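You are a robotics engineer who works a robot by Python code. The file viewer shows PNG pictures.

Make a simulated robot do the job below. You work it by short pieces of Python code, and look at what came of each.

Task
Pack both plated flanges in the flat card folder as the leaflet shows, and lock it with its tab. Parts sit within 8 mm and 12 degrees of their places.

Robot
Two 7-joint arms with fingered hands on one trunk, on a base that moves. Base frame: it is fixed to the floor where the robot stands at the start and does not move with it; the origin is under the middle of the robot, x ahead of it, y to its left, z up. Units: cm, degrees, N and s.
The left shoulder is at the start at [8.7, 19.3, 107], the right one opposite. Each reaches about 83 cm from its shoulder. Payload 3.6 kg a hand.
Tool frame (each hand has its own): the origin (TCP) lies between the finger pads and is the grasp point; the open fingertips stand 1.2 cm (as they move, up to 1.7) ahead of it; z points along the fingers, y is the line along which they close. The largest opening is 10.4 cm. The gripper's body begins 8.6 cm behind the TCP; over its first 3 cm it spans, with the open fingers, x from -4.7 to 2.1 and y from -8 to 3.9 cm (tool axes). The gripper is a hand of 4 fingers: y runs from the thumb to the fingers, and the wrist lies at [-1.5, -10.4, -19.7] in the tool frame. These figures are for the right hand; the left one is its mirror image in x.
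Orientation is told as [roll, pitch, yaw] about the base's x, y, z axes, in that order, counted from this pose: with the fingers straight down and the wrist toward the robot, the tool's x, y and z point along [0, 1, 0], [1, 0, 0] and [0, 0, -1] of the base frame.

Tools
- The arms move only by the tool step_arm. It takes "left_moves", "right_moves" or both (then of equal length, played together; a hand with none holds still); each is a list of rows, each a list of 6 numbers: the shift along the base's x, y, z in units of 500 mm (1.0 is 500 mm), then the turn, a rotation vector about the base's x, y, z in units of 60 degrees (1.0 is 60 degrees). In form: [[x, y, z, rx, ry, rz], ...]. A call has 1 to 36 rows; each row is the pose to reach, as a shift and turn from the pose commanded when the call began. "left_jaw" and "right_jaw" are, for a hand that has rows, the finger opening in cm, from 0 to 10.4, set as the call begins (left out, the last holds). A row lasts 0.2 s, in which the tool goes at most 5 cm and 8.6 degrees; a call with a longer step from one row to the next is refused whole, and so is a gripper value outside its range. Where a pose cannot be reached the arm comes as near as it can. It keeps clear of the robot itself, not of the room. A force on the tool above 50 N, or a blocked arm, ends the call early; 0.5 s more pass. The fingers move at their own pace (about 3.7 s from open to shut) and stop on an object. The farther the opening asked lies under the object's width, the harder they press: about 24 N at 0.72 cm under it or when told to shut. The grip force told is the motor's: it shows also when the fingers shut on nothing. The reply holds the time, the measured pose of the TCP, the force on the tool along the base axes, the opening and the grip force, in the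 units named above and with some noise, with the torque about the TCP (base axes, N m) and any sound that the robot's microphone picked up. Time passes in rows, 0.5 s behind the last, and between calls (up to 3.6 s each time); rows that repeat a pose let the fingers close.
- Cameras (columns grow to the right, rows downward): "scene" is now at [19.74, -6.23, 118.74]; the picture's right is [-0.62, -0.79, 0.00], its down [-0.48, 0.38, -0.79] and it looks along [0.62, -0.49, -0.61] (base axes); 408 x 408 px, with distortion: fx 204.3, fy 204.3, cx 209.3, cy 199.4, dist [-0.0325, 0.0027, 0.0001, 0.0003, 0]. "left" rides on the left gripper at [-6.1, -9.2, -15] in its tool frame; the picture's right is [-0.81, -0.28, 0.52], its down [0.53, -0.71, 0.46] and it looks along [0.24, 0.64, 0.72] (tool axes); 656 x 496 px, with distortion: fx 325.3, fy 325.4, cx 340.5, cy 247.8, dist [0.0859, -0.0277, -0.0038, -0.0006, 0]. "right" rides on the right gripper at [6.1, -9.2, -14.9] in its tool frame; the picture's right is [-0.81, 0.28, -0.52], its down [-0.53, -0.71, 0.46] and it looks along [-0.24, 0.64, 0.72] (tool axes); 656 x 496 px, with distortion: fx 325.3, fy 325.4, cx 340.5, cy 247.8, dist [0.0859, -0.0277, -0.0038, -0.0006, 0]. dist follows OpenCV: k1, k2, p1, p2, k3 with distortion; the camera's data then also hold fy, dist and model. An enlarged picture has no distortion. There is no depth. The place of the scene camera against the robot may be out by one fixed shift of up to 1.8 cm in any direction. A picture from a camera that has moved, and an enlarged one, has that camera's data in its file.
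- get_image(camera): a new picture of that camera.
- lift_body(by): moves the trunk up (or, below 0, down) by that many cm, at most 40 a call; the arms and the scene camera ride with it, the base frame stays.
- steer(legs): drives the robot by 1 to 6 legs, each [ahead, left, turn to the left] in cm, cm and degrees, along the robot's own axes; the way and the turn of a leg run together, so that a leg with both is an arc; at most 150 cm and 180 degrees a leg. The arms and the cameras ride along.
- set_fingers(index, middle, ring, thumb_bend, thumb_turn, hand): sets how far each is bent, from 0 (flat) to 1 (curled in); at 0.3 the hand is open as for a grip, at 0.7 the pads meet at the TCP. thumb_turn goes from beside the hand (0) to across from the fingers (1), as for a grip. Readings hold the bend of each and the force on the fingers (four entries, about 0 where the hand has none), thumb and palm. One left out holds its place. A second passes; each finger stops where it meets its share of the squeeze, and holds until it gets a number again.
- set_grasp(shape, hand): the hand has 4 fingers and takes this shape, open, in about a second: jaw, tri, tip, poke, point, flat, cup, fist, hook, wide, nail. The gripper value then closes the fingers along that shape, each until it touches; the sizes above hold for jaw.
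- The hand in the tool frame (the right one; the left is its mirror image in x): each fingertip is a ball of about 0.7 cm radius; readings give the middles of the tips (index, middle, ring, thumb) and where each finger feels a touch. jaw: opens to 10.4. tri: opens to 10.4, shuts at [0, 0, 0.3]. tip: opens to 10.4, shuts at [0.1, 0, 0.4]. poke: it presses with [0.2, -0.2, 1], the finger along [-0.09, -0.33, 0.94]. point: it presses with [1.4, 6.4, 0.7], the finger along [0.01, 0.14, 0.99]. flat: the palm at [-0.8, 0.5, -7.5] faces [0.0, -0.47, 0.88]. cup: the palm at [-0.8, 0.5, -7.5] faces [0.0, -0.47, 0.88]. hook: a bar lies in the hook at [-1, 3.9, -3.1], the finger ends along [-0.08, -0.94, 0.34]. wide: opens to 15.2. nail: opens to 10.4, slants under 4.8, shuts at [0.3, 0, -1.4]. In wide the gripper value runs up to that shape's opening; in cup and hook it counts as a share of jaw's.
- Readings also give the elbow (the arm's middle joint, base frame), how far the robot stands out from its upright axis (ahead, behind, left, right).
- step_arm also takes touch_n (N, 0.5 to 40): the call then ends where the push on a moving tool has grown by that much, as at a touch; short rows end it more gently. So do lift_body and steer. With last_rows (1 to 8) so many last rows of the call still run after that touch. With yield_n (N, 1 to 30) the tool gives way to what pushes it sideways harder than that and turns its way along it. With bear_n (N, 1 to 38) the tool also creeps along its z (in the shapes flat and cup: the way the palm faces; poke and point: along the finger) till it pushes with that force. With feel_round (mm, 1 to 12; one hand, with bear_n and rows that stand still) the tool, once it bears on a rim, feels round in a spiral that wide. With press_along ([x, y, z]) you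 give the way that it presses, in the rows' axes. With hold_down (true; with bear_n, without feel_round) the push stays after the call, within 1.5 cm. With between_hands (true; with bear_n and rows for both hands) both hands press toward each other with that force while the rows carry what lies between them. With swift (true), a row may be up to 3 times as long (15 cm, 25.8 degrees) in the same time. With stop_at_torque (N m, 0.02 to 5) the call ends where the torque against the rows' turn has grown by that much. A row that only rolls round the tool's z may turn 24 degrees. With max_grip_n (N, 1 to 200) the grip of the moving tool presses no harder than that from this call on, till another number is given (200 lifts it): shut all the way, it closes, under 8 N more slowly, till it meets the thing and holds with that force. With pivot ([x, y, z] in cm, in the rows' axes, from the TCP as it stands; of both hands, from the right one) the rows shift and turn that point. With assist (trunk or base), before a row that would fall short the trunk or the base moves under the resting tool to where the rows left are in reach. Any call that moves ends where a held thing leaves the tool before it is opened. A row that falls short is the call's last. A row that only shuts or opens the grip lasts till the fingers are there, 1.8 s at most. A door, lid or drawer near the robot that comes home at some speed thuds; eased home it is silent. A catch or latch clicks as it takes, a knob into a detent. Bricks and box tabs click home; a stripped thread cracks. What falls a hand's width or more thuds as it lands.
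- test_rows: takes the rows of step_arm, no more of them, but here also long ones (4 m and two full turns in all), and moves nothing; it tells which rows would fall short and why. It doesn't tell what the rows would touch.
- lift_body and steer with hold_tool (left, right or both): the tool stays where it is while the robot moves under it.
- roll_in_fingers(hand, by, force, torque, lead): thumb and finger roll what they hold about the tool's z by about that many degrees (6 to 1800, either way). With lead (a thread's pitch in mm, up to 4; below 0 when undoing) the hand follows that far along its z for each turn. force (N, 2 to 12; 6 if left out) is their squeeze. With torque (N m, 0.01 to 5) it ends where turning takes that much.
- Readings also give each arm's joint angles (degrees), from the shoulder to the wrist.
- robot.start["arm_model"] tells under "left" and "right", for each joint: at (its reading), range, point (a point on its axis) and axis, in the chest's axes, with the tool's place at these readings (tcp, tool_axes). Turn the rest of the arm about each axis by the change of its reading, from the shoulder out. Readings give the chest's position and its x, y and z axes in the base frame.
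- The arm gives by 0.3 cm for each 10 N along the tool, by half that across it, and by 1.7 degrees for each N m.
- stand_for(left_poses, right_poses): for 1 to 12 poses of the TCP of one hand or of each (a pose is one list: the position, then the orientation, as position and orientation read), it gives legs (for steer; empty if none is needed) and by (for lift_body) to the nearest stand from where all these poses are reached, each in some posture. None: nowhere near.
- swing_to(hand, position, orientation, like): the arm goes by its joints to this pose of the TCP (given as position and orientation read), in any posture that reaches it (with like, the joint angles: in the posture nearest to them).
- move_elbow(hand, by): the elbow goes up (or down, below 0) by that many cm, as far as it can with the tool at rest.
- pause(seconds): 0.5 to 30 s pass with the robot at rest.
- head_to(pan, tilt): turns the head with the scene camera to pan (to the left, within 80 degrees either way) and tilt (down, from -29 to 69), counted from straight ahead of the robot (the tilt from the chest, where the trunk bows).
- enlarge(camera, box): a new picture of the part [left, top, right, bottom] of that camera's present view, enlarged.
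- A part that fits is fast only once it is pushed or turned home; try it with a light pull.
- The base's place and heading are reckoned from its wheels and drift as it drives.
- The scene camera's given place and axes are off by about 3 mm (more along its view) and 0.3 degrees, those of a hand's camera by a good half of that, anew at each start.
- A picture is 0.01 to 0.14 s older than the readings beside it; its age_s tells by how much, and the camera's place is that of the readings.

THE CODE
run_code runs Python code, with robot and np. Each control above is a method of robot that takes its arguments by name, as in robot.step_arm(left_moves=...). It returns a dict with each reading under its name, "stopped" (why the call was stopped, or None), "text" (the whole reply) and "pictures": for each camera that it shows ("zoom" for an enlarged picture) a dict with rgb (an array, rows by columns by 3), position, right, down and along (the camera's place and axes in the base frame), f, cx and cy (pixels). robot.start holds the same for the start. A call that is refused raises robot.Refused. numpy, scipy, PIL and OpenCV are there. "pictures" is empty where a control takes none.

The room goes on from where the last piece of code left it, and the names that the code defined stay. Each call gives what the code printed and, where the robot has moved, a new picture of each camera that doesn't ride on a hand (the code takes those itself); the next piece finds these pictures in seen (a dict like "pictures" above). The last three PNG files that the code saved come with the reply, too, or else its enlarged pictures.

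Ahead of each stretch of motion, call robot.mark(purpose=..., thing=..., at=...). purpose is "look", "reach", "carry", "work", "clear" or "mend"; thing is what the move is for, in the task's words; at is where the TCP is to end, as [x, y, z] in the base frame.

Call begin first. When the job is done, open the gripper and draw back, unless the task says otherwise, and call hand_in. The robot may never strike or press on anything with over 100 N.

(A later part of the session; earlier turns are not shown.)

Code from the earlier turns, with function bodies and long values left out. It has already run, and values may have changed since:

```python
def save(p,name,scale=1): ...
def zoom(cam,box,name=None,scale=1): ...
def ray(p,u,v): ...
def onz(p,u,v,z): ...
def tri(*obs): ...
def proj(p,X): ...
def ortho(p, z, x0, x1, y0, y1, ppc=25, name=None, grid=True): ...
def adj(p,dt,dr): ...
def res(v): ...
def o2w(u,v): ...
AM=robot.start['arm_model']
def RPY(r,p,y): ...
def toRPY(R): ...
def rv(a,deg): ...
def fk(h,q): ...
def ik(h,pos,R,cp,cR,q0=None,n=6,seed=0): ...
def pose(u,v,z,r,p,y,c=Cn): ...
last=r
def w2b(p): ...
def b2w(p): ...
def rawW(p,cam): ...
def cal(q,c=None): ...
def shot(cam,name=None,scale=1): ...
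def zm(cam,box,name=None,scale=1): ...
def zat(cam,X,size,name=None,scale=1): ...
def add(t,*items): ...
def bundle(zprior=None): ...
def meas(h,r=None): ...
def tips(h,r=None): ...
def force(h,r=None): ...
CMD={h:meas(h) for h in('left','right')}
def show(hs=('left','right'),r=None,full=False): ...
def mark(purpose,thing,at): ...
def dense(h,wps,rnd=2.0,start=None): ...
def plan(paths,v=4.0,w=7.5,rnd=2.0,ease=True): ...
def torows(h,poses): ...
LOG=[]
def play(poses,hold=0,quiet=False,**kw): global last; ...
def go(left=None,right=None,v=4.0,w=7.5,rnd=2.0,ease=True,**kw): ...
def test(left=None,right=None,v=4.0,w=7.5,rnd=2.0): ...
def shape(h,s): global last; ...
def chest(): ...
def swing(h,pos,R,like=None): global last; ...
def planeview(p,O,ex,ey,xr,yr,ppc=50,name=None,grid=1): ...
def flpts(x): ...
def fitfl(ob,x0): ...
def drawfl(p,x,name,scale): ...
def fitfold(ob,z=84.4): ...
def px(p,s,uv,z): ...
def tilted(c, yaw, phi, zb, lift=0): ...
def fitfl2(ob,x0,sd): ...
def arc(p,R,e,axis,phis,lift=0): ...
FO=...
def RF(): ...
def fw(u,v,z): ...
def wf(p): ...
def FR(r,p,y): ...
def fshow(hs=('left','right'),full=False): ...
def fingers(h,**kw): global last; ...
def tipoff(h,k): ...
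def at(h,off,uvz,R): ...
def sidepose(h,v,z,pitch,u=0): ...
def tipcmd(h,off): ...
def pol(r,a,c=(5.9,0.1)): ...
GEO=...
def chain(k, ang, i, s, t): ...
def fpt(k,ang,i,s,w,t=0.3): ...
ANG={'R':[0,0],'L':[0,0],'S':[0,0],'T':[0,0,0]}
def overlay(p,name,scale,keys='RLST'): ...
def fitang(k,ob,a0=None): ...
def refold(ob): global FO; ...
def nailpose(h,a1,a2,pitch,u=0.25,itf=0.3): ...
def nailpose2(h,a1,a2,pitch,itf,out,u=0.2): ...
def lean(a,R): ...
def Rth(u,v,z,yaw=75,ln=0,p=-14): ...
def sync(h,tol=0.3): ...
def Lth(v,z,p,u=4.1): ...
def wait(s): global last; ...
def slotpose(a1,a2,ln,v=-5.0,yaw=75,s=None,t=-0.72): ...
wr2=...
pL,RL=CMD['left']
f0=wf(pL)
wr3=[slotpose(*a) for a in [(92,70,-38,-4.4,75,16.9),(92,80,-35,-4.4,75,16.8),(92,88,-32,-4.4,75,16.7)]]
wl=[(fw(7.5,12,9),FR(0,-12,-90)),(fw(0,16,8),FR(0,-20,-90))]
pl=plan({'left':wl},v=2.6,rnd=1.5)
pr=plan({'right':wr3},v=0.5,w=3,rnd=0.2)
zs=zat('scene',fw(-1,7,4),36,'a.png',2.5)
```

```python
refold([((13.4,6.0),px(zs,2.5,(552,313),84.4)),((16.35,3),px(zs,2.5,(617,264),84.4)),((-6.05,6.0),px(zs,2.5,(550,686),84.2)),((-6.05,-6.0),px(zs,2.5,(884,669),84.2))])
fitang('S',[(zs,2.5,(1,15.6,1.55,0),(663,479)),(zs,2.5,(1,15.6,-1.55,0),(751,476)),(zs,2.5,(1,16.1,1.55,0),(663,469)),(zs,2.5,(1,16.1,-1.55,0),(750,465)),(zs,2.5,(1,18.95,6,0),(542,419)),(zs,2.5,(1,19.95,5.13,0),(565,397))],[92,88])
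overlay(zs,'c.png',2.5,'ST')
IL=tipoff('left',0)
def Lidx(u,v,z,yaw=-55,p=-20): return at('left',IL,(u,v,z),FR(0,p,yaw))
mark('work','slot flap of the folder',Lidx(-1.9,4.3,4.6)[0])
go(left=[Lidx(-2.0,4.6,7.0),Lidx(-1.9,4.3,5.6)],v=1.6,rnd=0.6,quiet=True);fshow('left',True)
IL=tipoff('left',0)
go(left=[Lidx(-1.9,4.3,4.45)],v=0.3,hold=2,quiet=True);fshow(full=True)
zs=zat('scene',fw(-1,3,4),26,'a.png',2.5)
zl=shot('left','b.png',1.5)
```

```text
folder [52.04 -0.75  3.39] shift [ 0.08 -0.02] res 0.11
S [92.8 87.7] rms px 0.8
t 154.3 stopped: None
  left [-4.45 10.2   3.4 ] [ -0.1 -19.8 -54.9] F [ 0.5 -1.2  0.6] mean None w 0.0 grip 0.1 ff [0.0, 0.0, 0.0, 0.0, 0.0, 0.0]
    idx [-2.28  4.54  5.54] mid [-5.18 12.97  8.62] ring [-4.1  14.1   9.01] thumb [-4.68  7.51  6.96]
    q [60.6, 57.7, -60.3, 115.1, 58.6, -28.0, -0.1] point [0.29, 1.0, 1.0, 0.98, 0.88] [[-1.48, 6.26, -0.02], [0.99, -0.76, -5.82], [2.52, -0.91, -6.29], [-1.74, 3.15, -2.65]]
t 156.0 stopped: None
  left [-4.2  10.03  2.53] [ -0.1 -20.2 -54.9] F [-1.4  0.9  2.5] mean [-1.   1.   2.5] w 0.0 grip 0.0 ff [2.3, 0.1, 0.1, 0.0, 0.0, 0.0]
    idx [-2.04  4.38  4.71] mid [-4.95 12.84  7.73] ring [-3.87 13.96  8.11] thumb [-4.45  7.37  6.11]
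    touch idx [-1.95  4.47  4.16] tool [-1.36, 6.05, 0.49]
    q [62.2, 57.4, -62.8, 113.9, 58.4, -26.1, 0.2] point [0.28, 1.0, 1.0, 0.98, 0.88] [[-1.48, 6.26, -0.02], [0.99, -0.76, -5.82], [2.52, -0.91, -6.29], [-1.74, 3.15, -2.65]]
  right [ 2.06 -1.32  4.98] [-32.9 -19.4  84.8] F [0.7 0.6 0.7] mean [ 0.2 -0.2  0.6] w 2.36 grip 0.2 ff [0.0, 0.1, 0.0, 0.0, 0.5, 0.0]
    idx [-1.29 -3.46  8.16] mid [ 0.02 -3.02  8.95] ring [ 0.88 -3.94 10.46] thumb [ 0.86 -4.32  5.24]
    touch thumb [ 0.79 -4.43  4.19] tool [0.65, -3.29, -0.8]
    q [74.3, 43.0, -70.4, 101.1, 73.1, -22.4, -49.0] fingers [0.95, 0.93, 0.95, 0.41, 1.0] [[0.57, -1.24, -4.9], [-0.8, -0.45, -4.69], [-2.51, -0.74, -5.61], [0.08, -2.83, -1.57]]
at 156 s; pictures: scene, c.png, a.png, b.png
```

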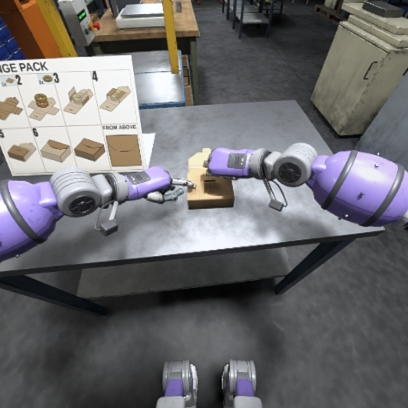

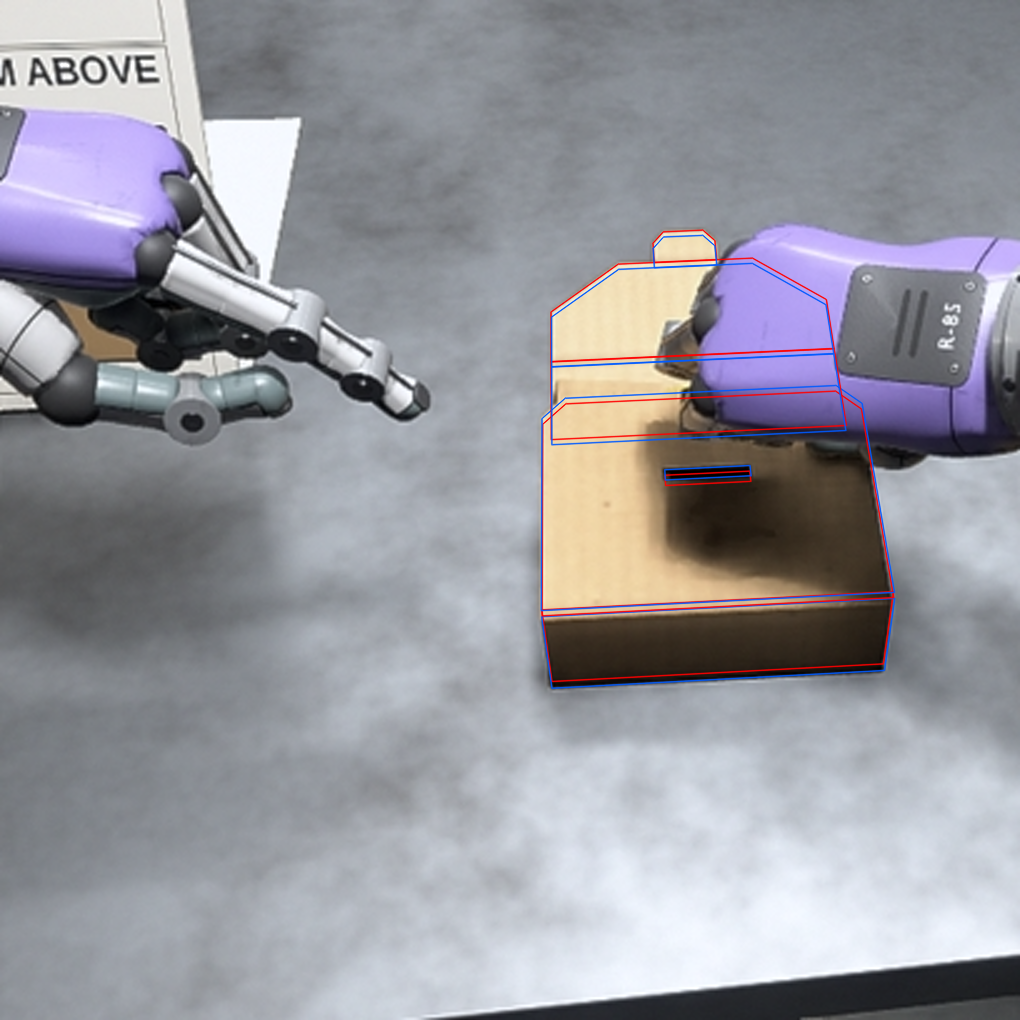

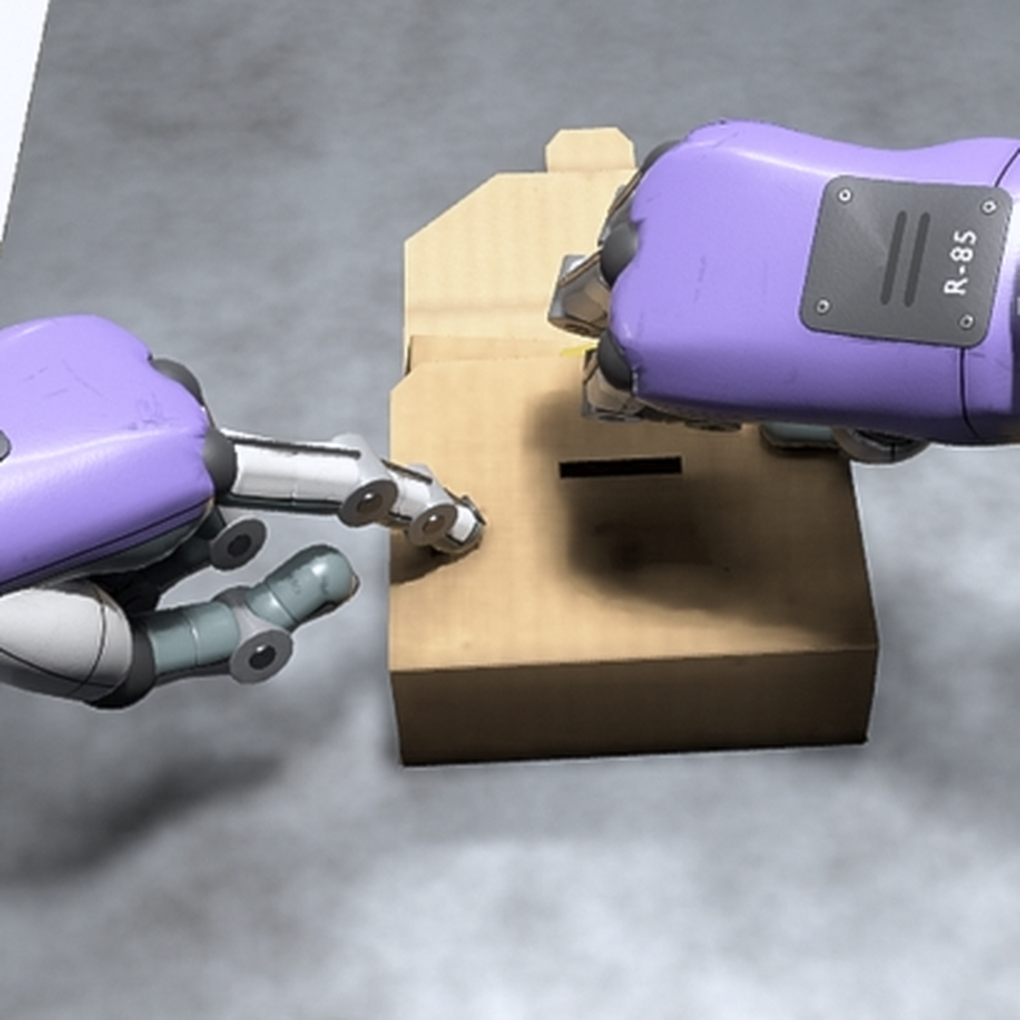

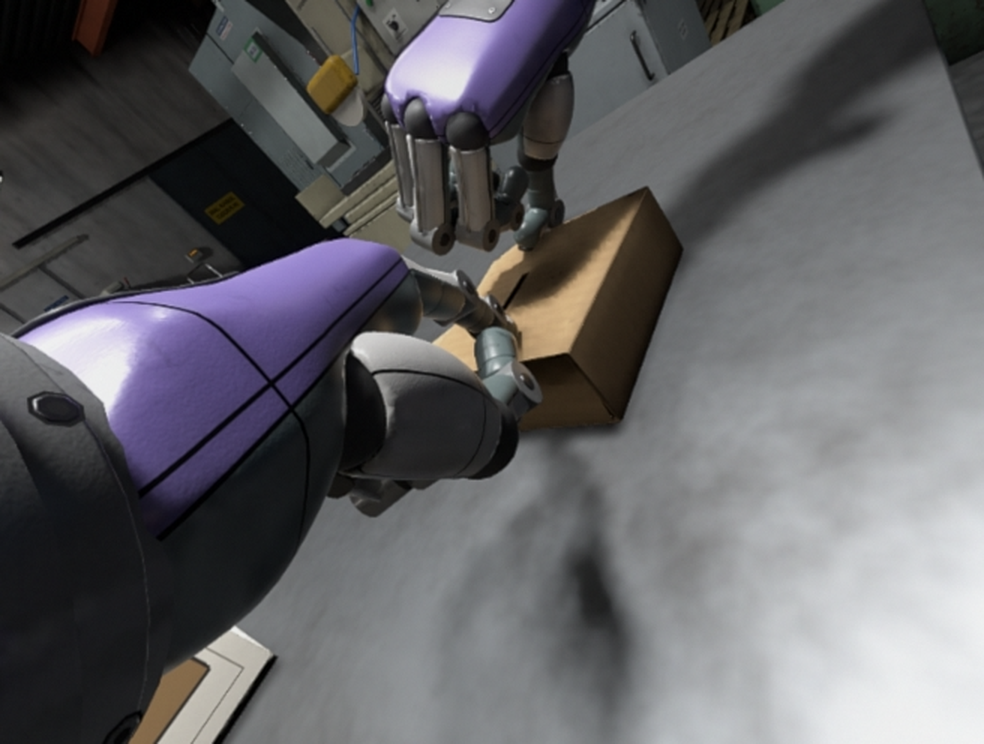

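```python
IR=np.array([0.1,2.25,-1.4])
def Ridx(u,v,z,p=10,yaw=0,roll=0): return at('right',IR,(u,v,z),FR(roll,p,yaw))
cp,cR=chest();q0=np.array(last['right_joint angles'])
for p_,yaw_,roll_ in ((0,0,0),(10,0,0),(10,15,0),(10,0,12),(10,15,10),(16,10,10)):
    P_,R_=Ridx(19.8,0,0.7,p_,yaw_,roll_);o=ik('right',P_,R_,cp,cR,q0,n=1)[0]
    print(p_,yaw_,roll_,o[0].round(2),o[2].round(),np.linalg.norm(P_+R_@[-1.5,-10.4,-19.7]-(cp+cR@[2,-19.26,0])).round(1))
wr=[Rth(1.0,-5,8,70,-25),(fw(9,-4,9),FR(0,0,35)),Ridx(19.8,0,5,8),Ridx(19.8,0,0.7,10)]
ps=plan({'right':wr});print(robot.test_rows(right_moves=torows('right',ps['right']))['text'])
```

```text
0 0 0 0.0 [ 92.  -1. -75.  36.  39. -51.  43.] 58.9
10 0 0 1.0 [ 97. -12. -71.  11.  54. -51.  25.] 61.5
10 15 0 1.14 [ 97. -10. -63.  11.  56. -50.   2.] 61.7
10 0 12 0.39 [ 97.  -9. -68.  11.  65. -48.  20.] 60.8
10 15 10 1.39 [ 97.  -7. -65.  11.  71. -49.  -2.] 62.0
16 10 10 2.52 [ 98.  -8. -69.  11.  71. -54.   7.] 63.4
right hand would fall short: row 15, 16 (row 15: the arm is stretched; short by 0.9 cm and 1.0 degrees; the last pose is in reach with the trunk moved by -5.0 cm; with assist the robot looks for a place from which the rows are in reach)
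right fingertips at the last pose, as now bent (base frame): [[68.9, -46.1, 89.0], [69.0, -47.6, 88.6], [68.3, -49.1, 89.6], [66.6, -45.6, 85.9]]
at 156 s; pictures: scene
```

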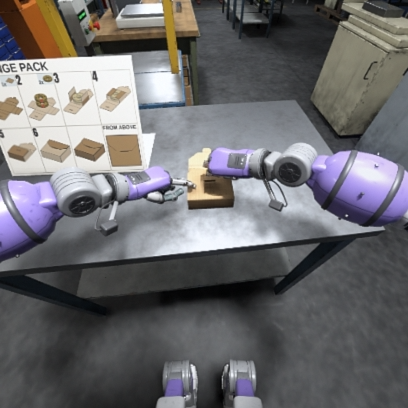

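```python
import inspect
fshow(['left','right'],True)
p=shot('scene','a_scene',2)
pl=shot('left','a_left',1.5)
pr=shot('right','a_right',1.5)
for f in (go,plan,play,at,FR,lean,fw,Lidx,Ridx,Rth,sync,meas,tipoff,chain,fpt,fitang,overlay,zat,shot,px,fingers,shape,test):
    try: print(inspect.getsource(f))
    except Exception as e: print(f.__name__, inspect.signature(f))
```

```text
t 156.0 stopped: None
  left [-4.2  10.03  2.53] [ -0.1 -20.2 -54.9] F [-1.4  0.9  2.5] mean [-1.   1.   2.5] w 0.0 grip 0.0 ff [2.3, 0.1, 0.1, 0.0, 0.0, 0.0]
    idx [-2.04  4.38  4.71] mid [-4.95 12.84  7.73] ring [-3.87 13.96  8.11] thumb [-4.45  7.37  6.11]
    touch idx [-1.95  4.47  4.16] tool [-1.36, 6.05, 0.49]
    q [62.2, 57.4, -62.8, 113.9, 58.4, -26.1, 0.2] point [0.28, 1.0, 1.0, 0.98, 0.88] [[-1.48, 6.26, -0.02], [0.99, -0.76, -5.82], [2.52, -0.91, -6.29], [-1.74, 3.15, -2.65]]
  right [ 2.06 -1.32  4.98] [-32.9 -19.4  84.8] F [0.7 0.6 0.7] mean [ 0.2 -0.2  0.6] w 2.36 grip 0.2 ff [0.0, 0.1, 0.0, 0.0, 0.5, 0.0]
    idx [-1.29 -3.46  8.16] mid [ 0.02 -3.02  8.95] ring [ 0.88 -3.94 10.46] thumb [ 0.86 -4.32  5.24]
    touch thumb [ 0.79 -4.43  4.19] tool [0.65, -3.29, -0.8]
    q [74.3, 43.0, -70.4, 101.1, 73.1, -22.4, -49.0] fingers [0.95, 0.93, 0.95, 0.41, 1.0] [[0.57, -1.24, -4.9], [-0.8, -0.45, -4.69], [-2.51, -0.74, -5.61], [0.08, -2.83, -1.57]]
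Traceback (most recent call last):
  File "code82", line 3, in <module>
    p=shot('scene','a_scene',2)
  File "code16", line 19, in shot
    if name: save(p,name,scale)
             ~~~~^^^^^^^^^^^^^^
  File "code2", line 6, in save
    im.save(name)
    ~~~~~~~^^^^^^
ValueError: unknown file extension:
at 156 s; pictures: none, as the robot has not moved
```

```python
p=shot('scene','a_scene.png',2)
pl=shot('left','a_left.png',1.5)
pr=shot('right','a_right.png',1.5)
```

```text
at 156 s; pictures: a_scene.png, a_left.png, a_right.png
```

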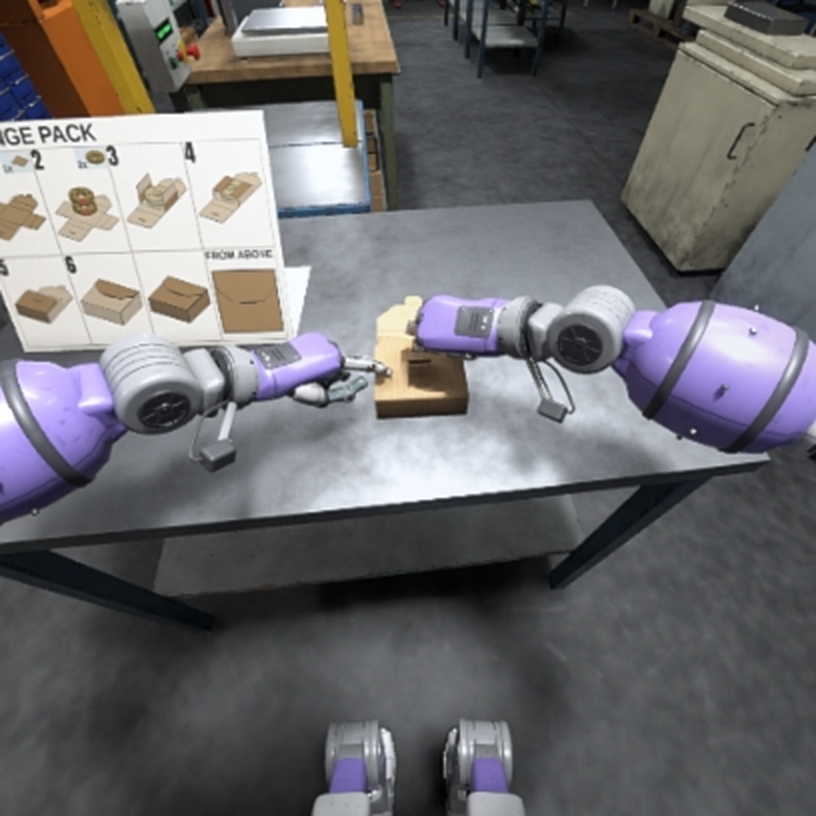

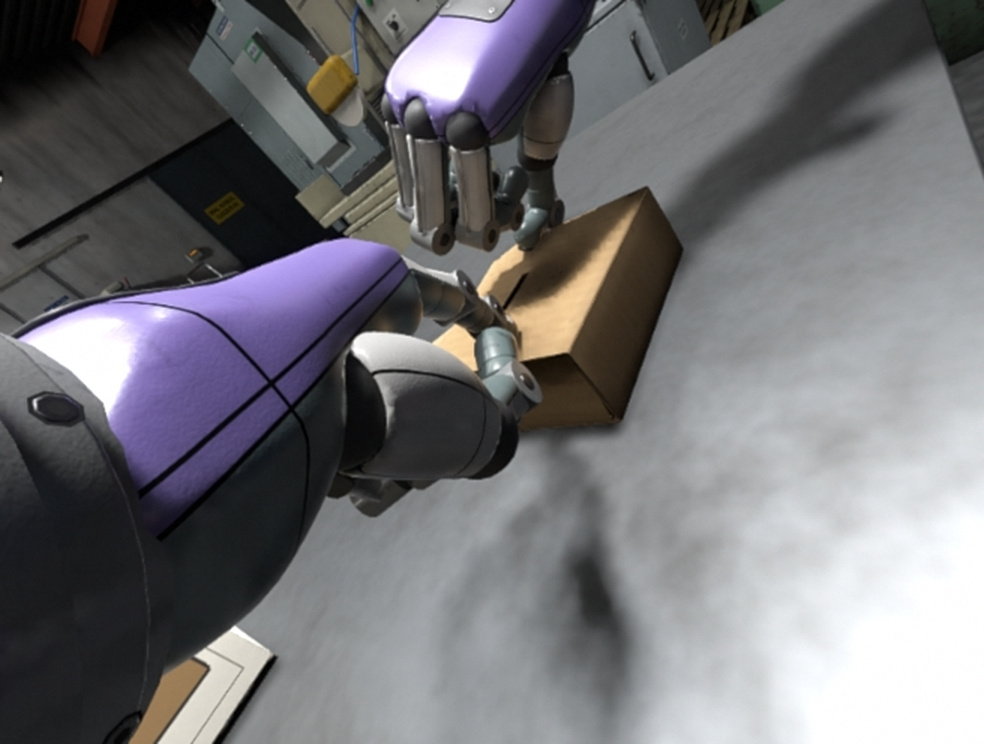

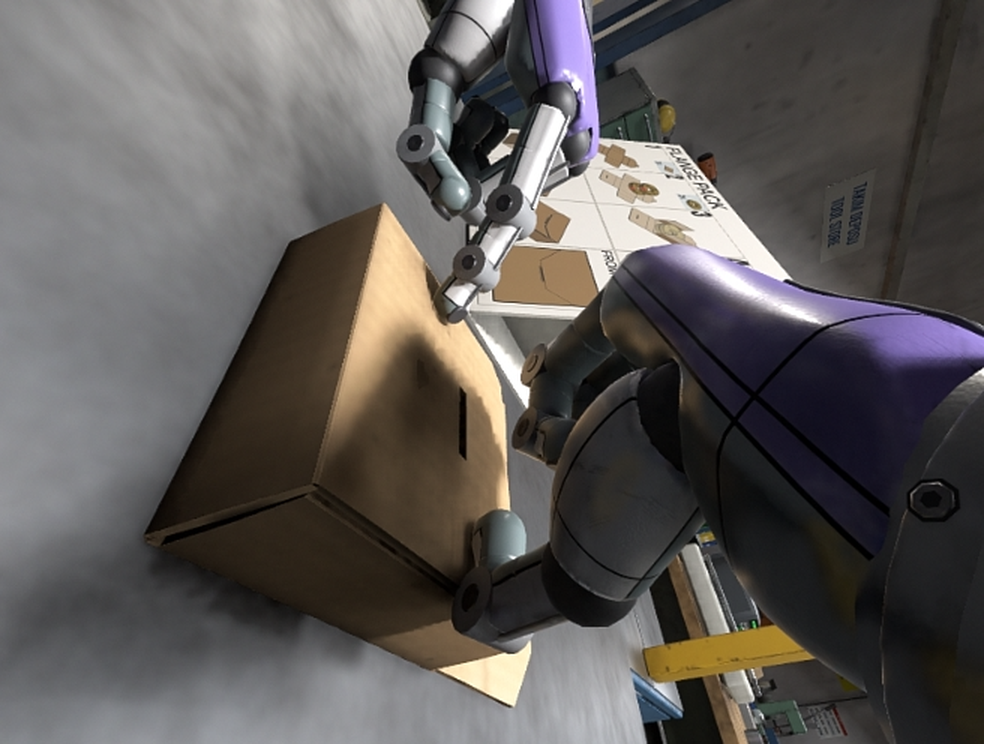

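```python
z1=zm('scene',[0,115,75,185],'b_leaf1.png',2)
z2=zm('scene',[65,115,145,180],'b_leaf2.png',2)
z3=zat('scene',fw(8,0,2),30,'b_box.png',2)
print(GEO['T'],ANG,FO)
```

```text
{'d': (1, 0), 'c': [5.9, 10.35, 16.3], 'pan': [[(5.9, 6.0), (10.35, 6.0)], [(10.35, 6.0), (13.4, 6.0), (16.3, 3.0)], [(16.3, 1.4), (17.6, 1.4), (18.35, 0.9)]]} {'R': [np.float64(55.62292901724063), np.float64(35.24905391863771)], 'L': [np.float64(45.01045048888955), np.float64(2.4572721438758514)], 'S': [np.float64(92.75249594261278), np.float64(87.72395700846474)], 'T': [0, 0, 0]} [52.04 -0.75  3.39]
at 156 s; pictures: b_leaf1.png, b_leaf2.png, b_box.png
```

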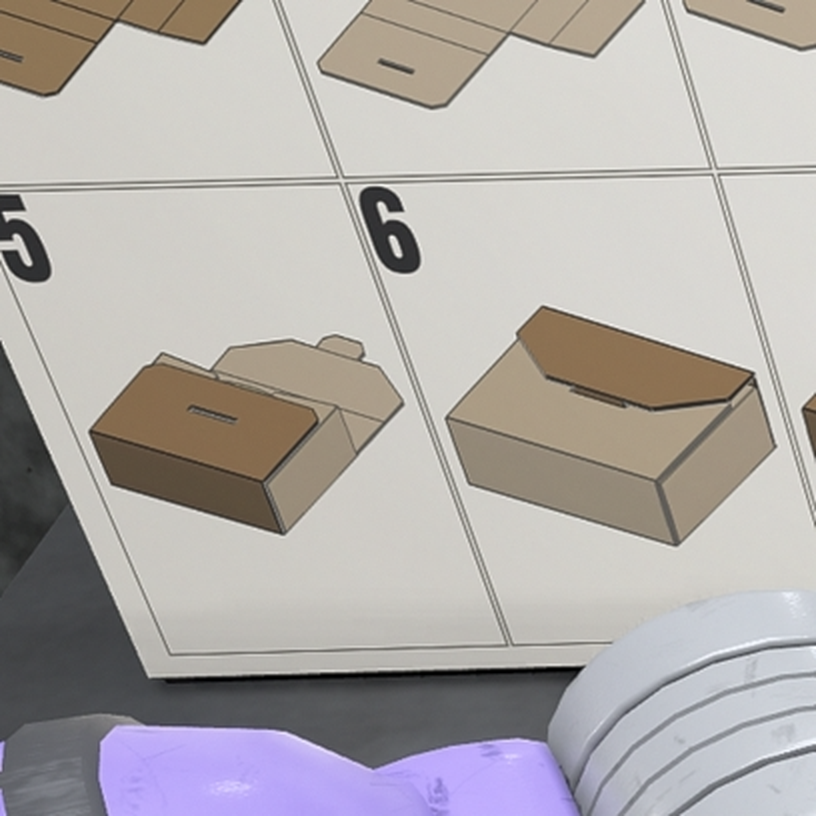

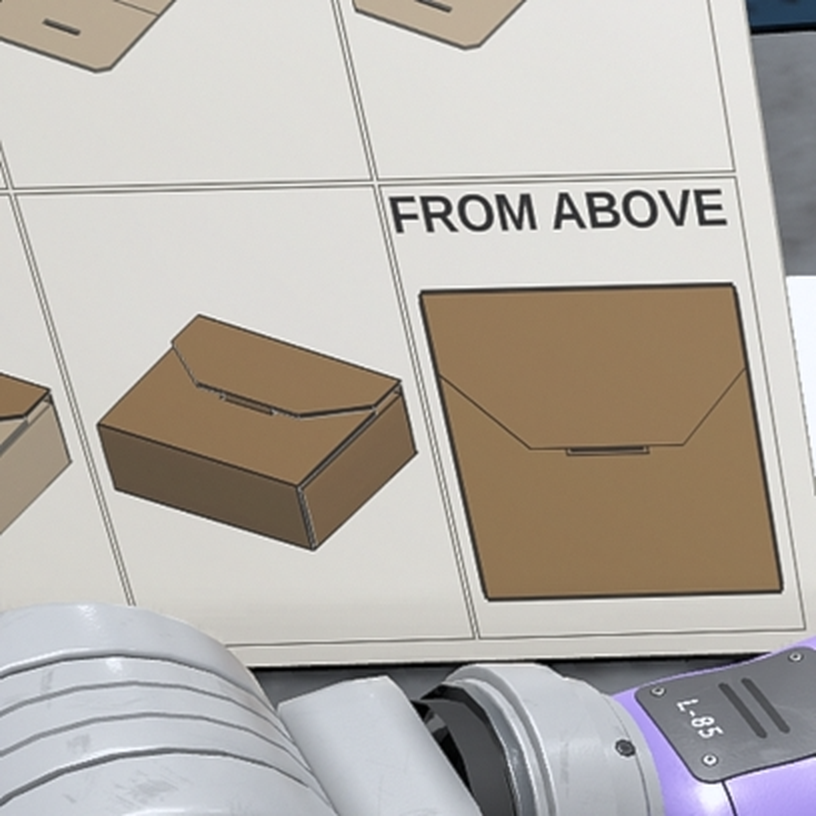

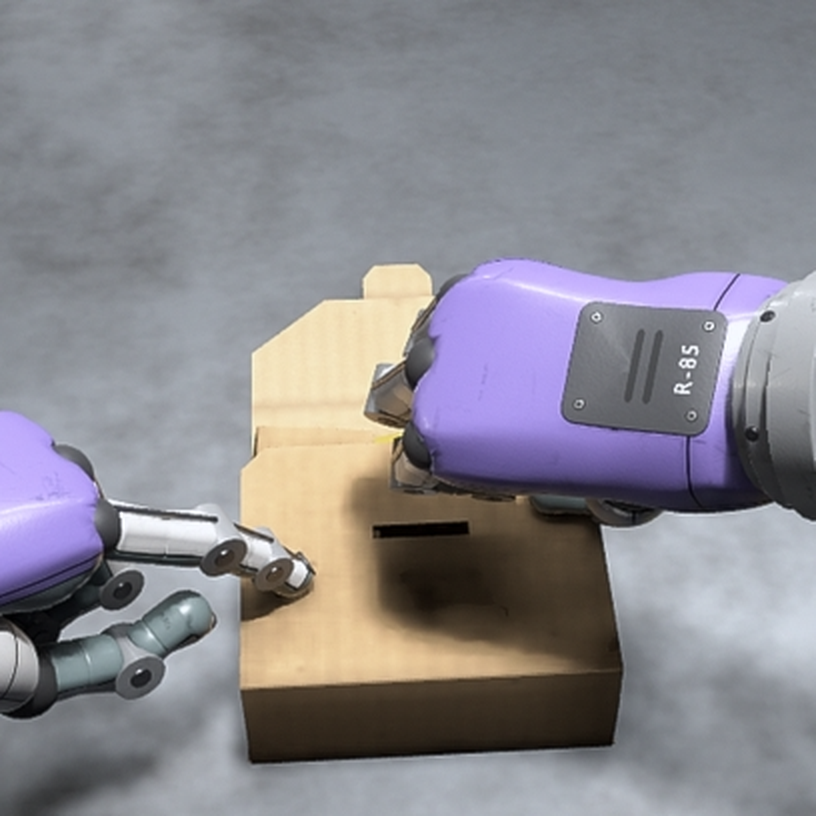

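```python
cp,cR=chest();print(cp,toRPY(cR) if False else cR.round(2))
for dz in(-6,-9,-12):
    print('dz',dz)
    q=np.array(last['right_joint angles'],float)
    wps=[CMD['right'],Rth(1.0,-5,8,70,-25),(fw(9,-4,9),FR(0,0,35)),Ridx(19.8,0,5,8),Ridx(19.8,0,0.7,10),Ridx(19.8,0,0.7,18),Ridx(15,0,2,10),Ridx(15,0,5,-10),Ridx(8,0,9,-25),Ridx(3,0,7,-20),Ridx(1,0,5.4,-15)]
    for P,R in wps:
        e,mg,q,el=ik('right',P,R,cp+[0,0,dz],cR,q,n=1)[0];print('  ',wf(P),round(e,2),round(mg),q.round(0),wf(el).round(0))
    e,mg,q,el=ik('left',*CMD['left'],cp+[0,0,dz],cR,np.array(last['left_joint angles'],float),n=1)[0];print('  left',round(e,2),round(mg),q.round(0),wf(el).round(0))
print(AM['right']['range'])
for r in LOG:
    for h in('left','right'):
        if r.get(h+'_shape')=='nail': print(r['time'],h,r[h+'_width'],r[h+'_bend'],r[h+'_fingertips'])
```

```text
[  4.1   -0.36 121.44] [[ 0.91  0.    0.42]
 [-0.    1.   -0.  ]
 [-0.42 -0.    0.91]]
dz -6
   [ 2.06 -1.35  4.88] 0.0 37 [ 74.  43. -60. 107.  71. -33. -44.] [-29. -37.  16.]
   [ 2.4  -2.05  7.73] 0.0 37 [ 73.  41. -53. 107.  71. -42. -36.] [-28. -36.  15.]
   [ 9. -4.  9.] 0.0 50 [ 99.  28. -69.  83.  66. -65.  13.] [-20. -30.  24.]
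   [17.38 -0.1   3.93] 0.0 21 [105.  -2. -76.  34.  57. -65.  35.] [-16. -14.  26.]
   [17.34 -0.1  -0.29] 0.0 13 [103. -10. -73.  17.  57. -59.  26.] [-17. -10.  25.]
   [17.23 -0.1   0.06] 2.1 9 [104. -12. -70.  11.  59. -64.  21.] [-17.  -9.  26.]
   [12.54 -0.1   1.01] 0.0 31 [100.   8. -78.  57.  53. -71.  47.] [-17. -20.  23.]
   [13.03 -0.1   3.23] 0.0 40 [ 96.  17. -80.  80.  30. -68.  66.] [-18. -24.  21.]
   [ 6.55 -0.1   6.78] 0.0 35 [ 91.  26. -81. 108.   9. -80.  79.] [-21. -29.  19.]
   [ 1.36 -0.1   4.91] 0.0 28 [ 85.  27. -78. 116.   9. -87.  77.] [-23. -29.  16.]
   [-0.81 -0.1   3.47] 0.0 26 [ 88.  28. -82. 118.  15. -89.  81.] [-22. -30.  18.]
  left 0.0 24 [ 62.  58. -53. 120.  62. -37.   1.] [-31.  47.  17.]
dz -9
   [ 2.06 -1.35  4.88] 0.0 35 [ 74.  43. -56. 109.  71. -38. -42.] [-29. -37.  13.]
   [ 2.4  -2.05  7.73] 0.0 35 [ 76.  41. -51. 109.  72. -45. -33.] [-28. -36.  13.]
   [ 9. -4.  9.] 0.0 48 [103.  29. -70.  83.  70. -67.  14.] [-20. -30.  23.]
   [17.38 -0.1   3.93] 0.0 22 [108.  -1. -77.  36.  59. -68.  35.] [-16. -15.  25.]
   [17.34 -0.1  -0.29] 0.0 17 [105.  -6. -75.  25.  59. -64.  30.] [-16. -12.  23.]
   [17.23 -0.1   0.06] 1.82 9 [107. -12. -71.  11.  62. -67.  21.] [-17.  -9.  25.]
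   [12.54 -0.1   1.01] 0.0 32 [104.   9. -79.  59.  56. -73.  48.] [-17. -20.  22.]
   [13.03 -0.1   3.23] 0.0 41 [ 98.  18. -78.  82.  32. -71.  64.] [-18. -25.  20.]
   [ 6.55 -0.1   6.78] 0.0 32 [ 90.  25. -75. 110.  10. -83.  74.] [-21. -29.  16.]
   [ 1.36 -0.1   4.91] 0.0 26 [ 93.  28. -81. 118.  16. -89.  81.] [-21. -30.  17.]
   [-0.81 -0.1   3.47] 0.0 24 [100.  29. -89. 120.  24. -88.  88.] [-20. -30.  20.]
  left 0.0 22 [ 64.  59. -50. 122.  64. -41.   3.] [-30.  47.  15.]
dz -12
   [ 2.06 -1.35  4.88] 0.0 33 [ 77.  43. -55. 111.  72. -41. -39.] [-28. -37.  11.]
   [ 2.4  -2.05  7.73] 0.0 34 [ 81.  42. -52. 110.  74. -47. -30.] [-27. -37.  12.]
   [ 9. -4.  9.] 0.0 46 [108.  29. -71.  83.  73. -69.  14.] [-19. -30.  22.]
   [17.38 -0.1   3.93] 0.0 22 [111.  -1. -77.  37.  62. -70.  35.] [-16. -15.  23.]
   [17.34 -0.1  -0.29] 0.0 19 [108.  -4. -76.  29.  60. -67.  31.] [-16. -13.  21.]
   [17.23 -0.1   0.06] 1.66 9 [110. -12. -72.  11.  64. -70.  20.] [-17.  -9.  23.]
   [12.54 -0.1   1.01] 0.0 33 [108.  10. -83.  60.  61. -74.  49.] [-16. -20.  21.]
   [13.03 -0.1   3.23] 0.0 41 [103.  18. -79.  83.  37. -72.  65.] [-18. -25.  19.]
   [ 6.55 -0.1   6.78] 0.0 31 [ 98.  26. -79. 111.  17. -84.  77.] [-20. -29.  17.]
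   [ 1.36 -0.1   4.91] 0.0 25 [105.  29. -88. 119.  24. -88.  87.] [-20. -30.  20.]
   [-0.81 -0.1   3.47] 0.0 23 [108.  29. -92. 121.  30. -88.  90.] [-19. -30.  21.]
  left 0.0 20 [ 69.  60. -50. 124.  67. -43.   5.] [-30.  47.  13.]
[[-66.0, 170.0], [-23.0, 147.0], [-147.0, 147.0], [2.0, 144.0], [-164.0, 164.0], [-115.0, 115.0], [-172.0, 172.0]]
78.2 right 9.39 [0.32, 0.9, 0.95, 0.35, 0.98] [[0.09, 5.49, 0.35], [-0.96, -0.39, -4.19], [-2.51, -0.74, -5.61], [-0.02, -5.87, 0.13]]
80.7 right 4.41 [0.62, 0.93, 0.95, 0.4, 1.0] [[0.09, 2.86, -1.4], [-0.8, -0.45, -4.69], [-2.51, -0.74, -5.61], [0.13, -3.0, -1.52]]
81.6 left 9.68 [0.31, 0.91, 0.95, 0.33, 0.97] [[-0.01, 5.75, 0.36], [0.92, -0.24, -4.44], [2.44, -0.72, -5.61], [-0.06, -5.88, 0.21]]
81.6 right 4.41 [0.62, 0.93, 0.95, 0.4, 1.0] [[0.09, 2.86, -1.4], [-0.8, -0.45, -4.69], [-2.51, -0.74, -5.61], [0.13, -3.0, -1.52]]
84.2 left 4.4 [0.62, 0.93, 0.95, 0.41, 1.0] [[-0.13, 2.87, -1.39], [0.93, -0.4, -4.73], [2.53, -0.71, -5.44], [-0.02, -2.91, -1.54]]
84.2 right 4.41 [0.62, 0.93, 0.95, 0.4, 1.0] [[0.09, 2.86, -1.4], [-0.8, -0.45, -4.69], [-2.51, -0.74, -5.61], [0.13, -3.0, -1.52]]
85.5 left 4.4 [0.62, 0.93, 0.95, 0.41, 1.0] [[-0.13, 2.87, -1.39], [0.93, -0.4, -4.73], [2.53, -0.71, -5.44], [-0.02, -2.91, -1.54]]
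at 156 s; pictures: none, as the robot has not moved
```

```python
mark('reach','tab of the folder',Ridx(19.8,0,3,8)[0])
last=robot.lift_body(by=-9,hold_tool='both');LOG.append(last)
fshow(full=True)
print(chest()[0],chest()[1].round(2))
for h in CMD: print(h,wf(CMD[h][0]),wf(meas(h)[0]))
```

```text
t 157.8 stopped: None
  left [-4.14  9.89  2.45] [ -0.1 -20.2 -54.9] F [-0.8 -0.3  1.9] mean None w 0.0 grip 0.0 ff [2.4, 0.0, 0.1, 0.0, 0.0, 0.0]
    idx [-1.97  4.24  4.63] mid [-4.89 12.69  7.65] ring [-3.81 13.82  8.03] thumb [-4.38  7.22  6.03]
    touch idx [-1.9   4.29  4.07] tool [-1.39, 6.06, 0.51]
    q [72.6, 62.2, -53.8, 126.5, 61.4, -38.0, 7.7] point [0.29, 1.0, 1.0, 0.98, 0.88] [[-1.48, 6.26, -0.02], [0.99, -0.76, -5.82], [2.52, -0.91, -6.29], [-1.74, 3.15, -2.65]]
  right [ 2.06 -1.38  5.01] [-33.  -19.5  84.8] F [-1.4 -0.1  0.4] mean None w 2.34 grip 0.0 ff [0.0, 0.0, 0.1, 0.0, 0.1, 0.0]
    idx [-1.3  -3.52  8.18] mid [ 0.01 -3.08  8.98] ring [ 0.87 -4.   10.49] thumb [ 0.88 -4.52  5.25]
    q [84.9, 46.4, -62.3, 113.5, 67.5, -34.5, -35.0] fingers [0.95, 0.93, 0.95, 0.4, 1.0] [[0.57, -1.24, -4.9], [-0.8, -0.45, -4.69], [-2.51, -0.74, -5.61], [0.04, -2.97, -1.58]]
[  6.02  -0.42 112.63] [[ 0.85  0.    0.53]
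 [-0.    1.   -0.  ]
 [-0.53  0.    0.85]]
left [-4.06  9.96  2.29] [-4.14  9.89  2.45]
right [ 2.06 -1.35  4.88] [ 2.06 -1.38  5.01]
at 158 s; pictures: scene
```

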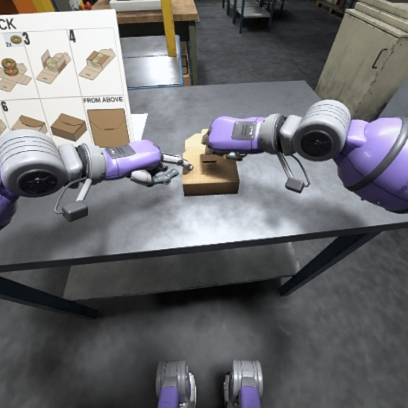

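```python
print([ (r['time'],r['right_shape']) for i,r in enumerate(LOG) if i==0 or r['right_shape']!=LOG[i-1]['right_shape']])
pathR=[Rth(1.0,-5,8,70,-25),(fw(9,-4,9),FR(0,0,35)),Ridx(19.8,0,3.5,10)]
test(right=pathR)
test(right=pathR+[Ridx(19.8,0,0.7,14)])
cp,cR=chest();q=np.array(last['right_joint angles'],float)
for P,R in pathR+[Ridx(19.8,0,0.7,10),Ridx(19.8,0,0.7,14)]:
    e,mg,q,el=ik('right',P,R,cp,cR,q,n=1)[0];print('  ',wf(P),round(e,2),round(mg),q.round(0),wf(el).round(0))
```

```text
[(7.4, 'wide'), (20.8, 'tri'), (78.2, 'nail'), (85.5, 'fingers')]
15 ['every row is in reach', 'right fingertips at the last pose, as now bent (base frame): [[68.9, -46.0, 91.7], [69.0, -47.6, 91.4], [68.3, -49.1, 92.3], [66.5, -45.5, 88.7]]']
15 ['every row is in reach', 'right fingertips at the last pose, as now bent (base frame): [[69.1, -46.2, 89.1], [69.3, -47.7, 88.7], [68.6, -49.2, 89.7], [66.6, -45.5, 86.3]]']
   [ 2.4  -2.05  7.73] 0.0 31 [ 84.  44. -54. 113.  70. -43. -28.] [-27. -38.  14.]
   [ 9. -4.  9.] 0.0 47 [110.  31. -70.  89.  68. -68.  17.] [-18. -31.  23.]
   [17.34 -0.1   2.51] 0.0 25 [113.   2. -78.  44.  59. -71.  39.] [-14. -17.  23.]
   [17.34 -0.1  -0.29] 0.0 25 [110.   2. -77.  42.  56. -68.  39.] [-15. -16.  22.]
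   [17.28 -0.1  -0.11] 0.0 19 [112.  -4. -76.  30.  61. -69.  32.] [-15. -13.  23.]
at 158 s; pictures: scene
```

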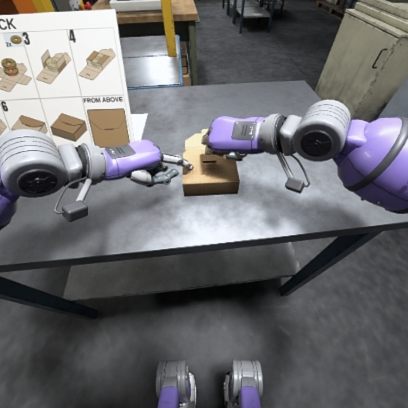

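```python
pathR[-1]=Ridx(19.8,0,3.0,12)
mark('reach','tab of the folder',pathR[-1][0])
go(right=pathR,left=[(CMD['left'][0]+[0,0,-0.3],CMD['left'][1])],right_jaw=3.2,quiet=True)
fshow(full=True)
pr=shot('right','a_right.png',1.5)
ANG['T']=[0,0,0]
zr=zat('right',fw(16.5,0,1.5),11);overlay(zr,'a_zr.png',1.5,'T')
zs=zat('scene',fw(8,0,2),30);overlay(zs,'a_zs.png',2,'ST')
```

```text
t 162.2 stopped: None
  left [-4.11 10.05  2.47] [ -0.  -20.8 -55.1] F [-0.2  0.1  5.3] mean None w 0.0 grip 0.0 ff [5.9, 0.1, 0.0, 0.0, 0.0, 0.1]
    idx [-1.95  4.51  4.65] mid [-4.89 12.89  7.64] ring [-3.81 14.02  8.03] thumb [-4.39  7.41  6.07]
    touch idx [-1.77  4.56  4.33] tool [-1.23, 6.12, 0.34]
    q [71.9, 62.3, -53.9, 126.2, 61.4, -36.8, 7.2] point [0.28, 1.0, 1.0, 0.98, 0.88] [[-1.4, 6.18, 0.02], [0.99, -0.76, -5.82], [2.52, -0.91, -6.29], [-1.74, 3.15, -2.65]]
  right [17.34  0.07  2.11] [ 0.  12.1  0.2] F [-0.4 -0.4 -0.8] mean None w 3.08 grip 0.0 ff [0.0, 0.0, 0.0, 0.0, 0.1, 0.1]
    idx [19.86  0.27  2.96] mid [17.88 -0.73  6.79] ring [17.8  -2.44  7.75] thumb [15.35  0.27  4.04]
    q [109.2, -1.0, -64.7, 39.3, 48.8, -74.6, 33.6] nail [0.7, 0.93, 0.95, 0.5, 1.0] [[0.19, 2.29, -1.36], [-0.8, -0.45, -4.69], [-2.51, -0.74, -5.61], [0.21, -2.35, -1.47]]
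at 162 s; pictures: scene, a_right.png, a_zr.png, a_zs.png
```

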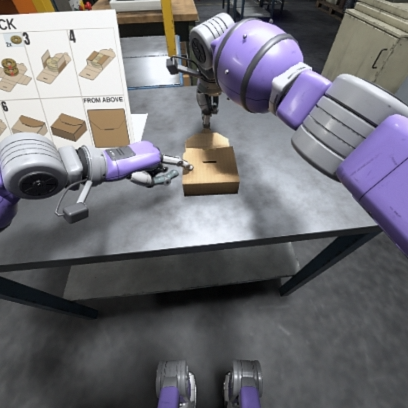

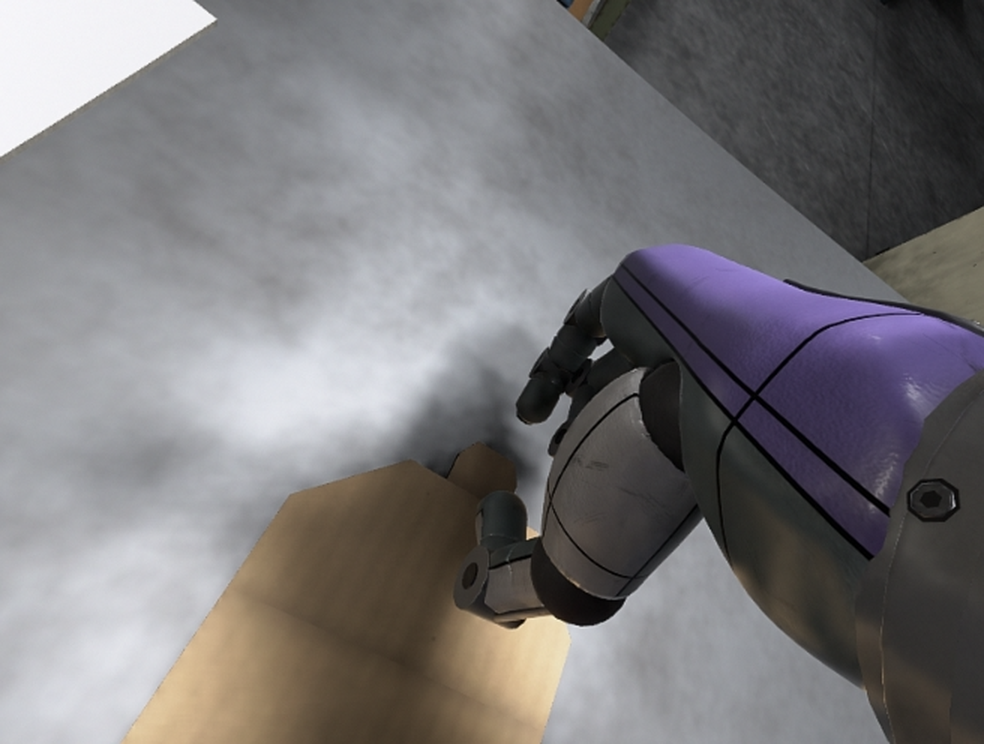

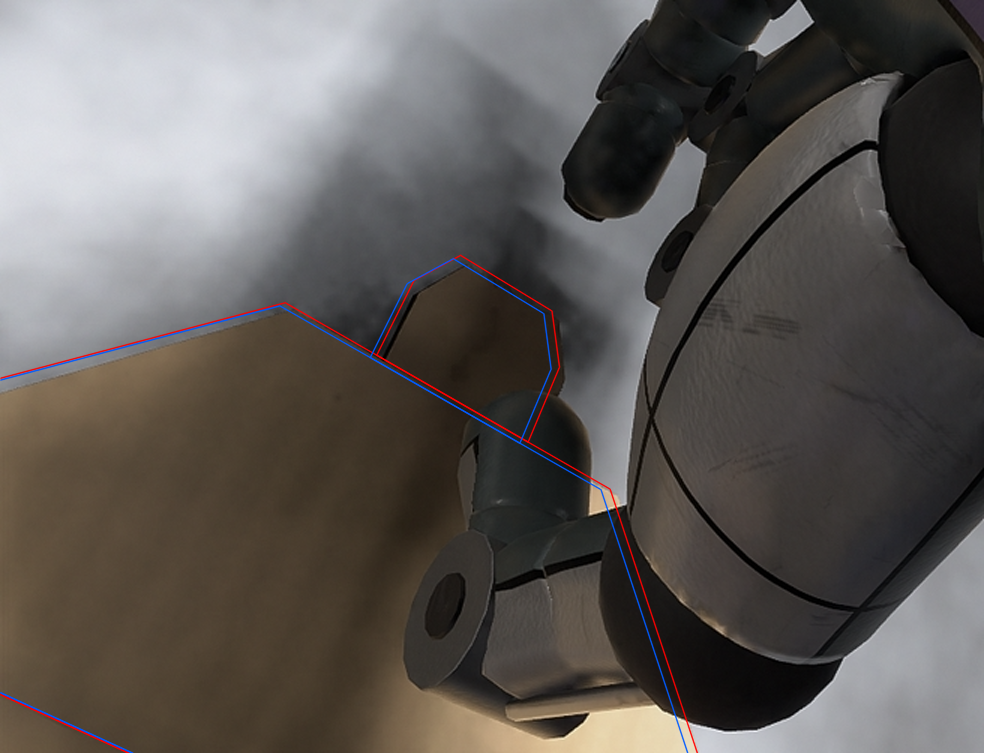

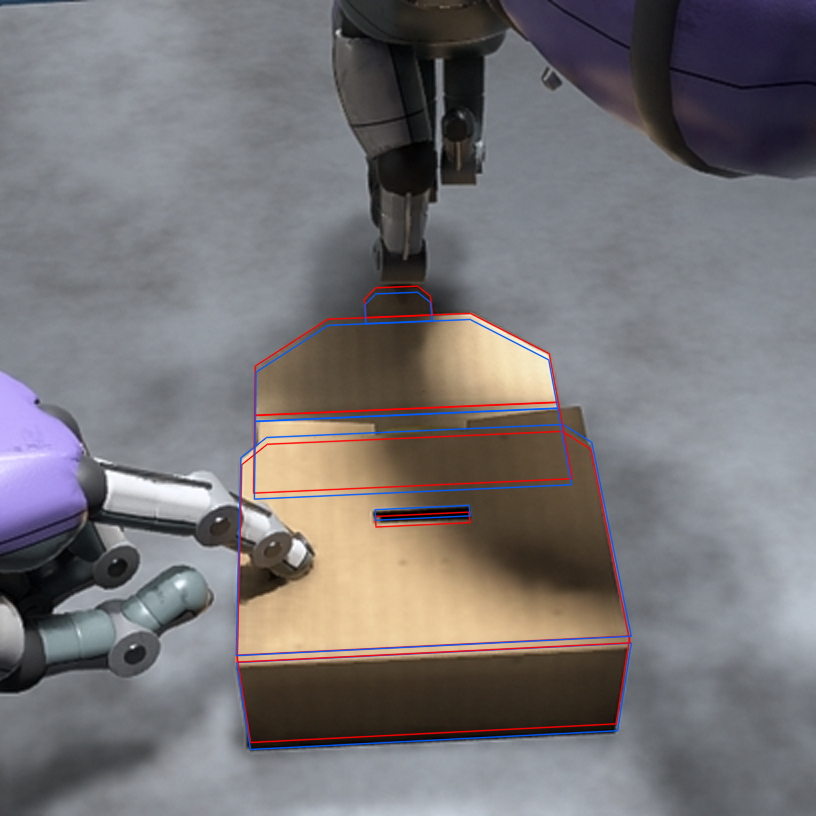

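```python
IR=tipoff('right',0);CMD['right']=(meas('right')[0],CMD['right'][1])
V0=-0.1
mark('reach','tab of the folder',Ridx(19.0,V0,0.65,12)[0])
go(right=[Ridx(19.6,V0,1.3,12),Ridx(19.5,V0,0.4,12)],v=0.5,rnd=0.3,touch_n=1.5,quiet=True)
fshow('right',True)
zr=zat('right',fw(17.5,0,1.0),8,'a_zr.png',1.5)
```

```text
t 164.5 stopped: stopped in row 8 (right hand): the force on the tool changed by as much as was asked; the commanded pose now lies on the row's line, as far along as the tool got
  right [16.91 -0.39 -0.27] [ 0.1 12.1  0.2] F [-0.9 -0.3  0. ] mean None w 3.19 grip 0.0 ff [0.4, 0.0, 0.0, 0.0, 0.0, 0.1]
    idx [19.43 -0.19  0.58] mid [17.46 -1.2   4.41] ring [17.37 -2.91  5.37] thumb [14.92 -0.19  1.66]
    touch idx [19.8   0.18 -0.19] tool [0.56, 2.81, -0.68]
    q [106.6, 0.1, -64.9, 40.7, 47.6, -73.0, 34.3] nail [0.7, 0.93, 0.95, 0.5, 1.0] [[0.19, 2.29, -1.36], [-0.8, -0.45, -4.69], [-2.51, -0.74, -5.61], [0.21, -2.35, -1.47]]
at 165 s; pictures: scene, a_zr.png
```

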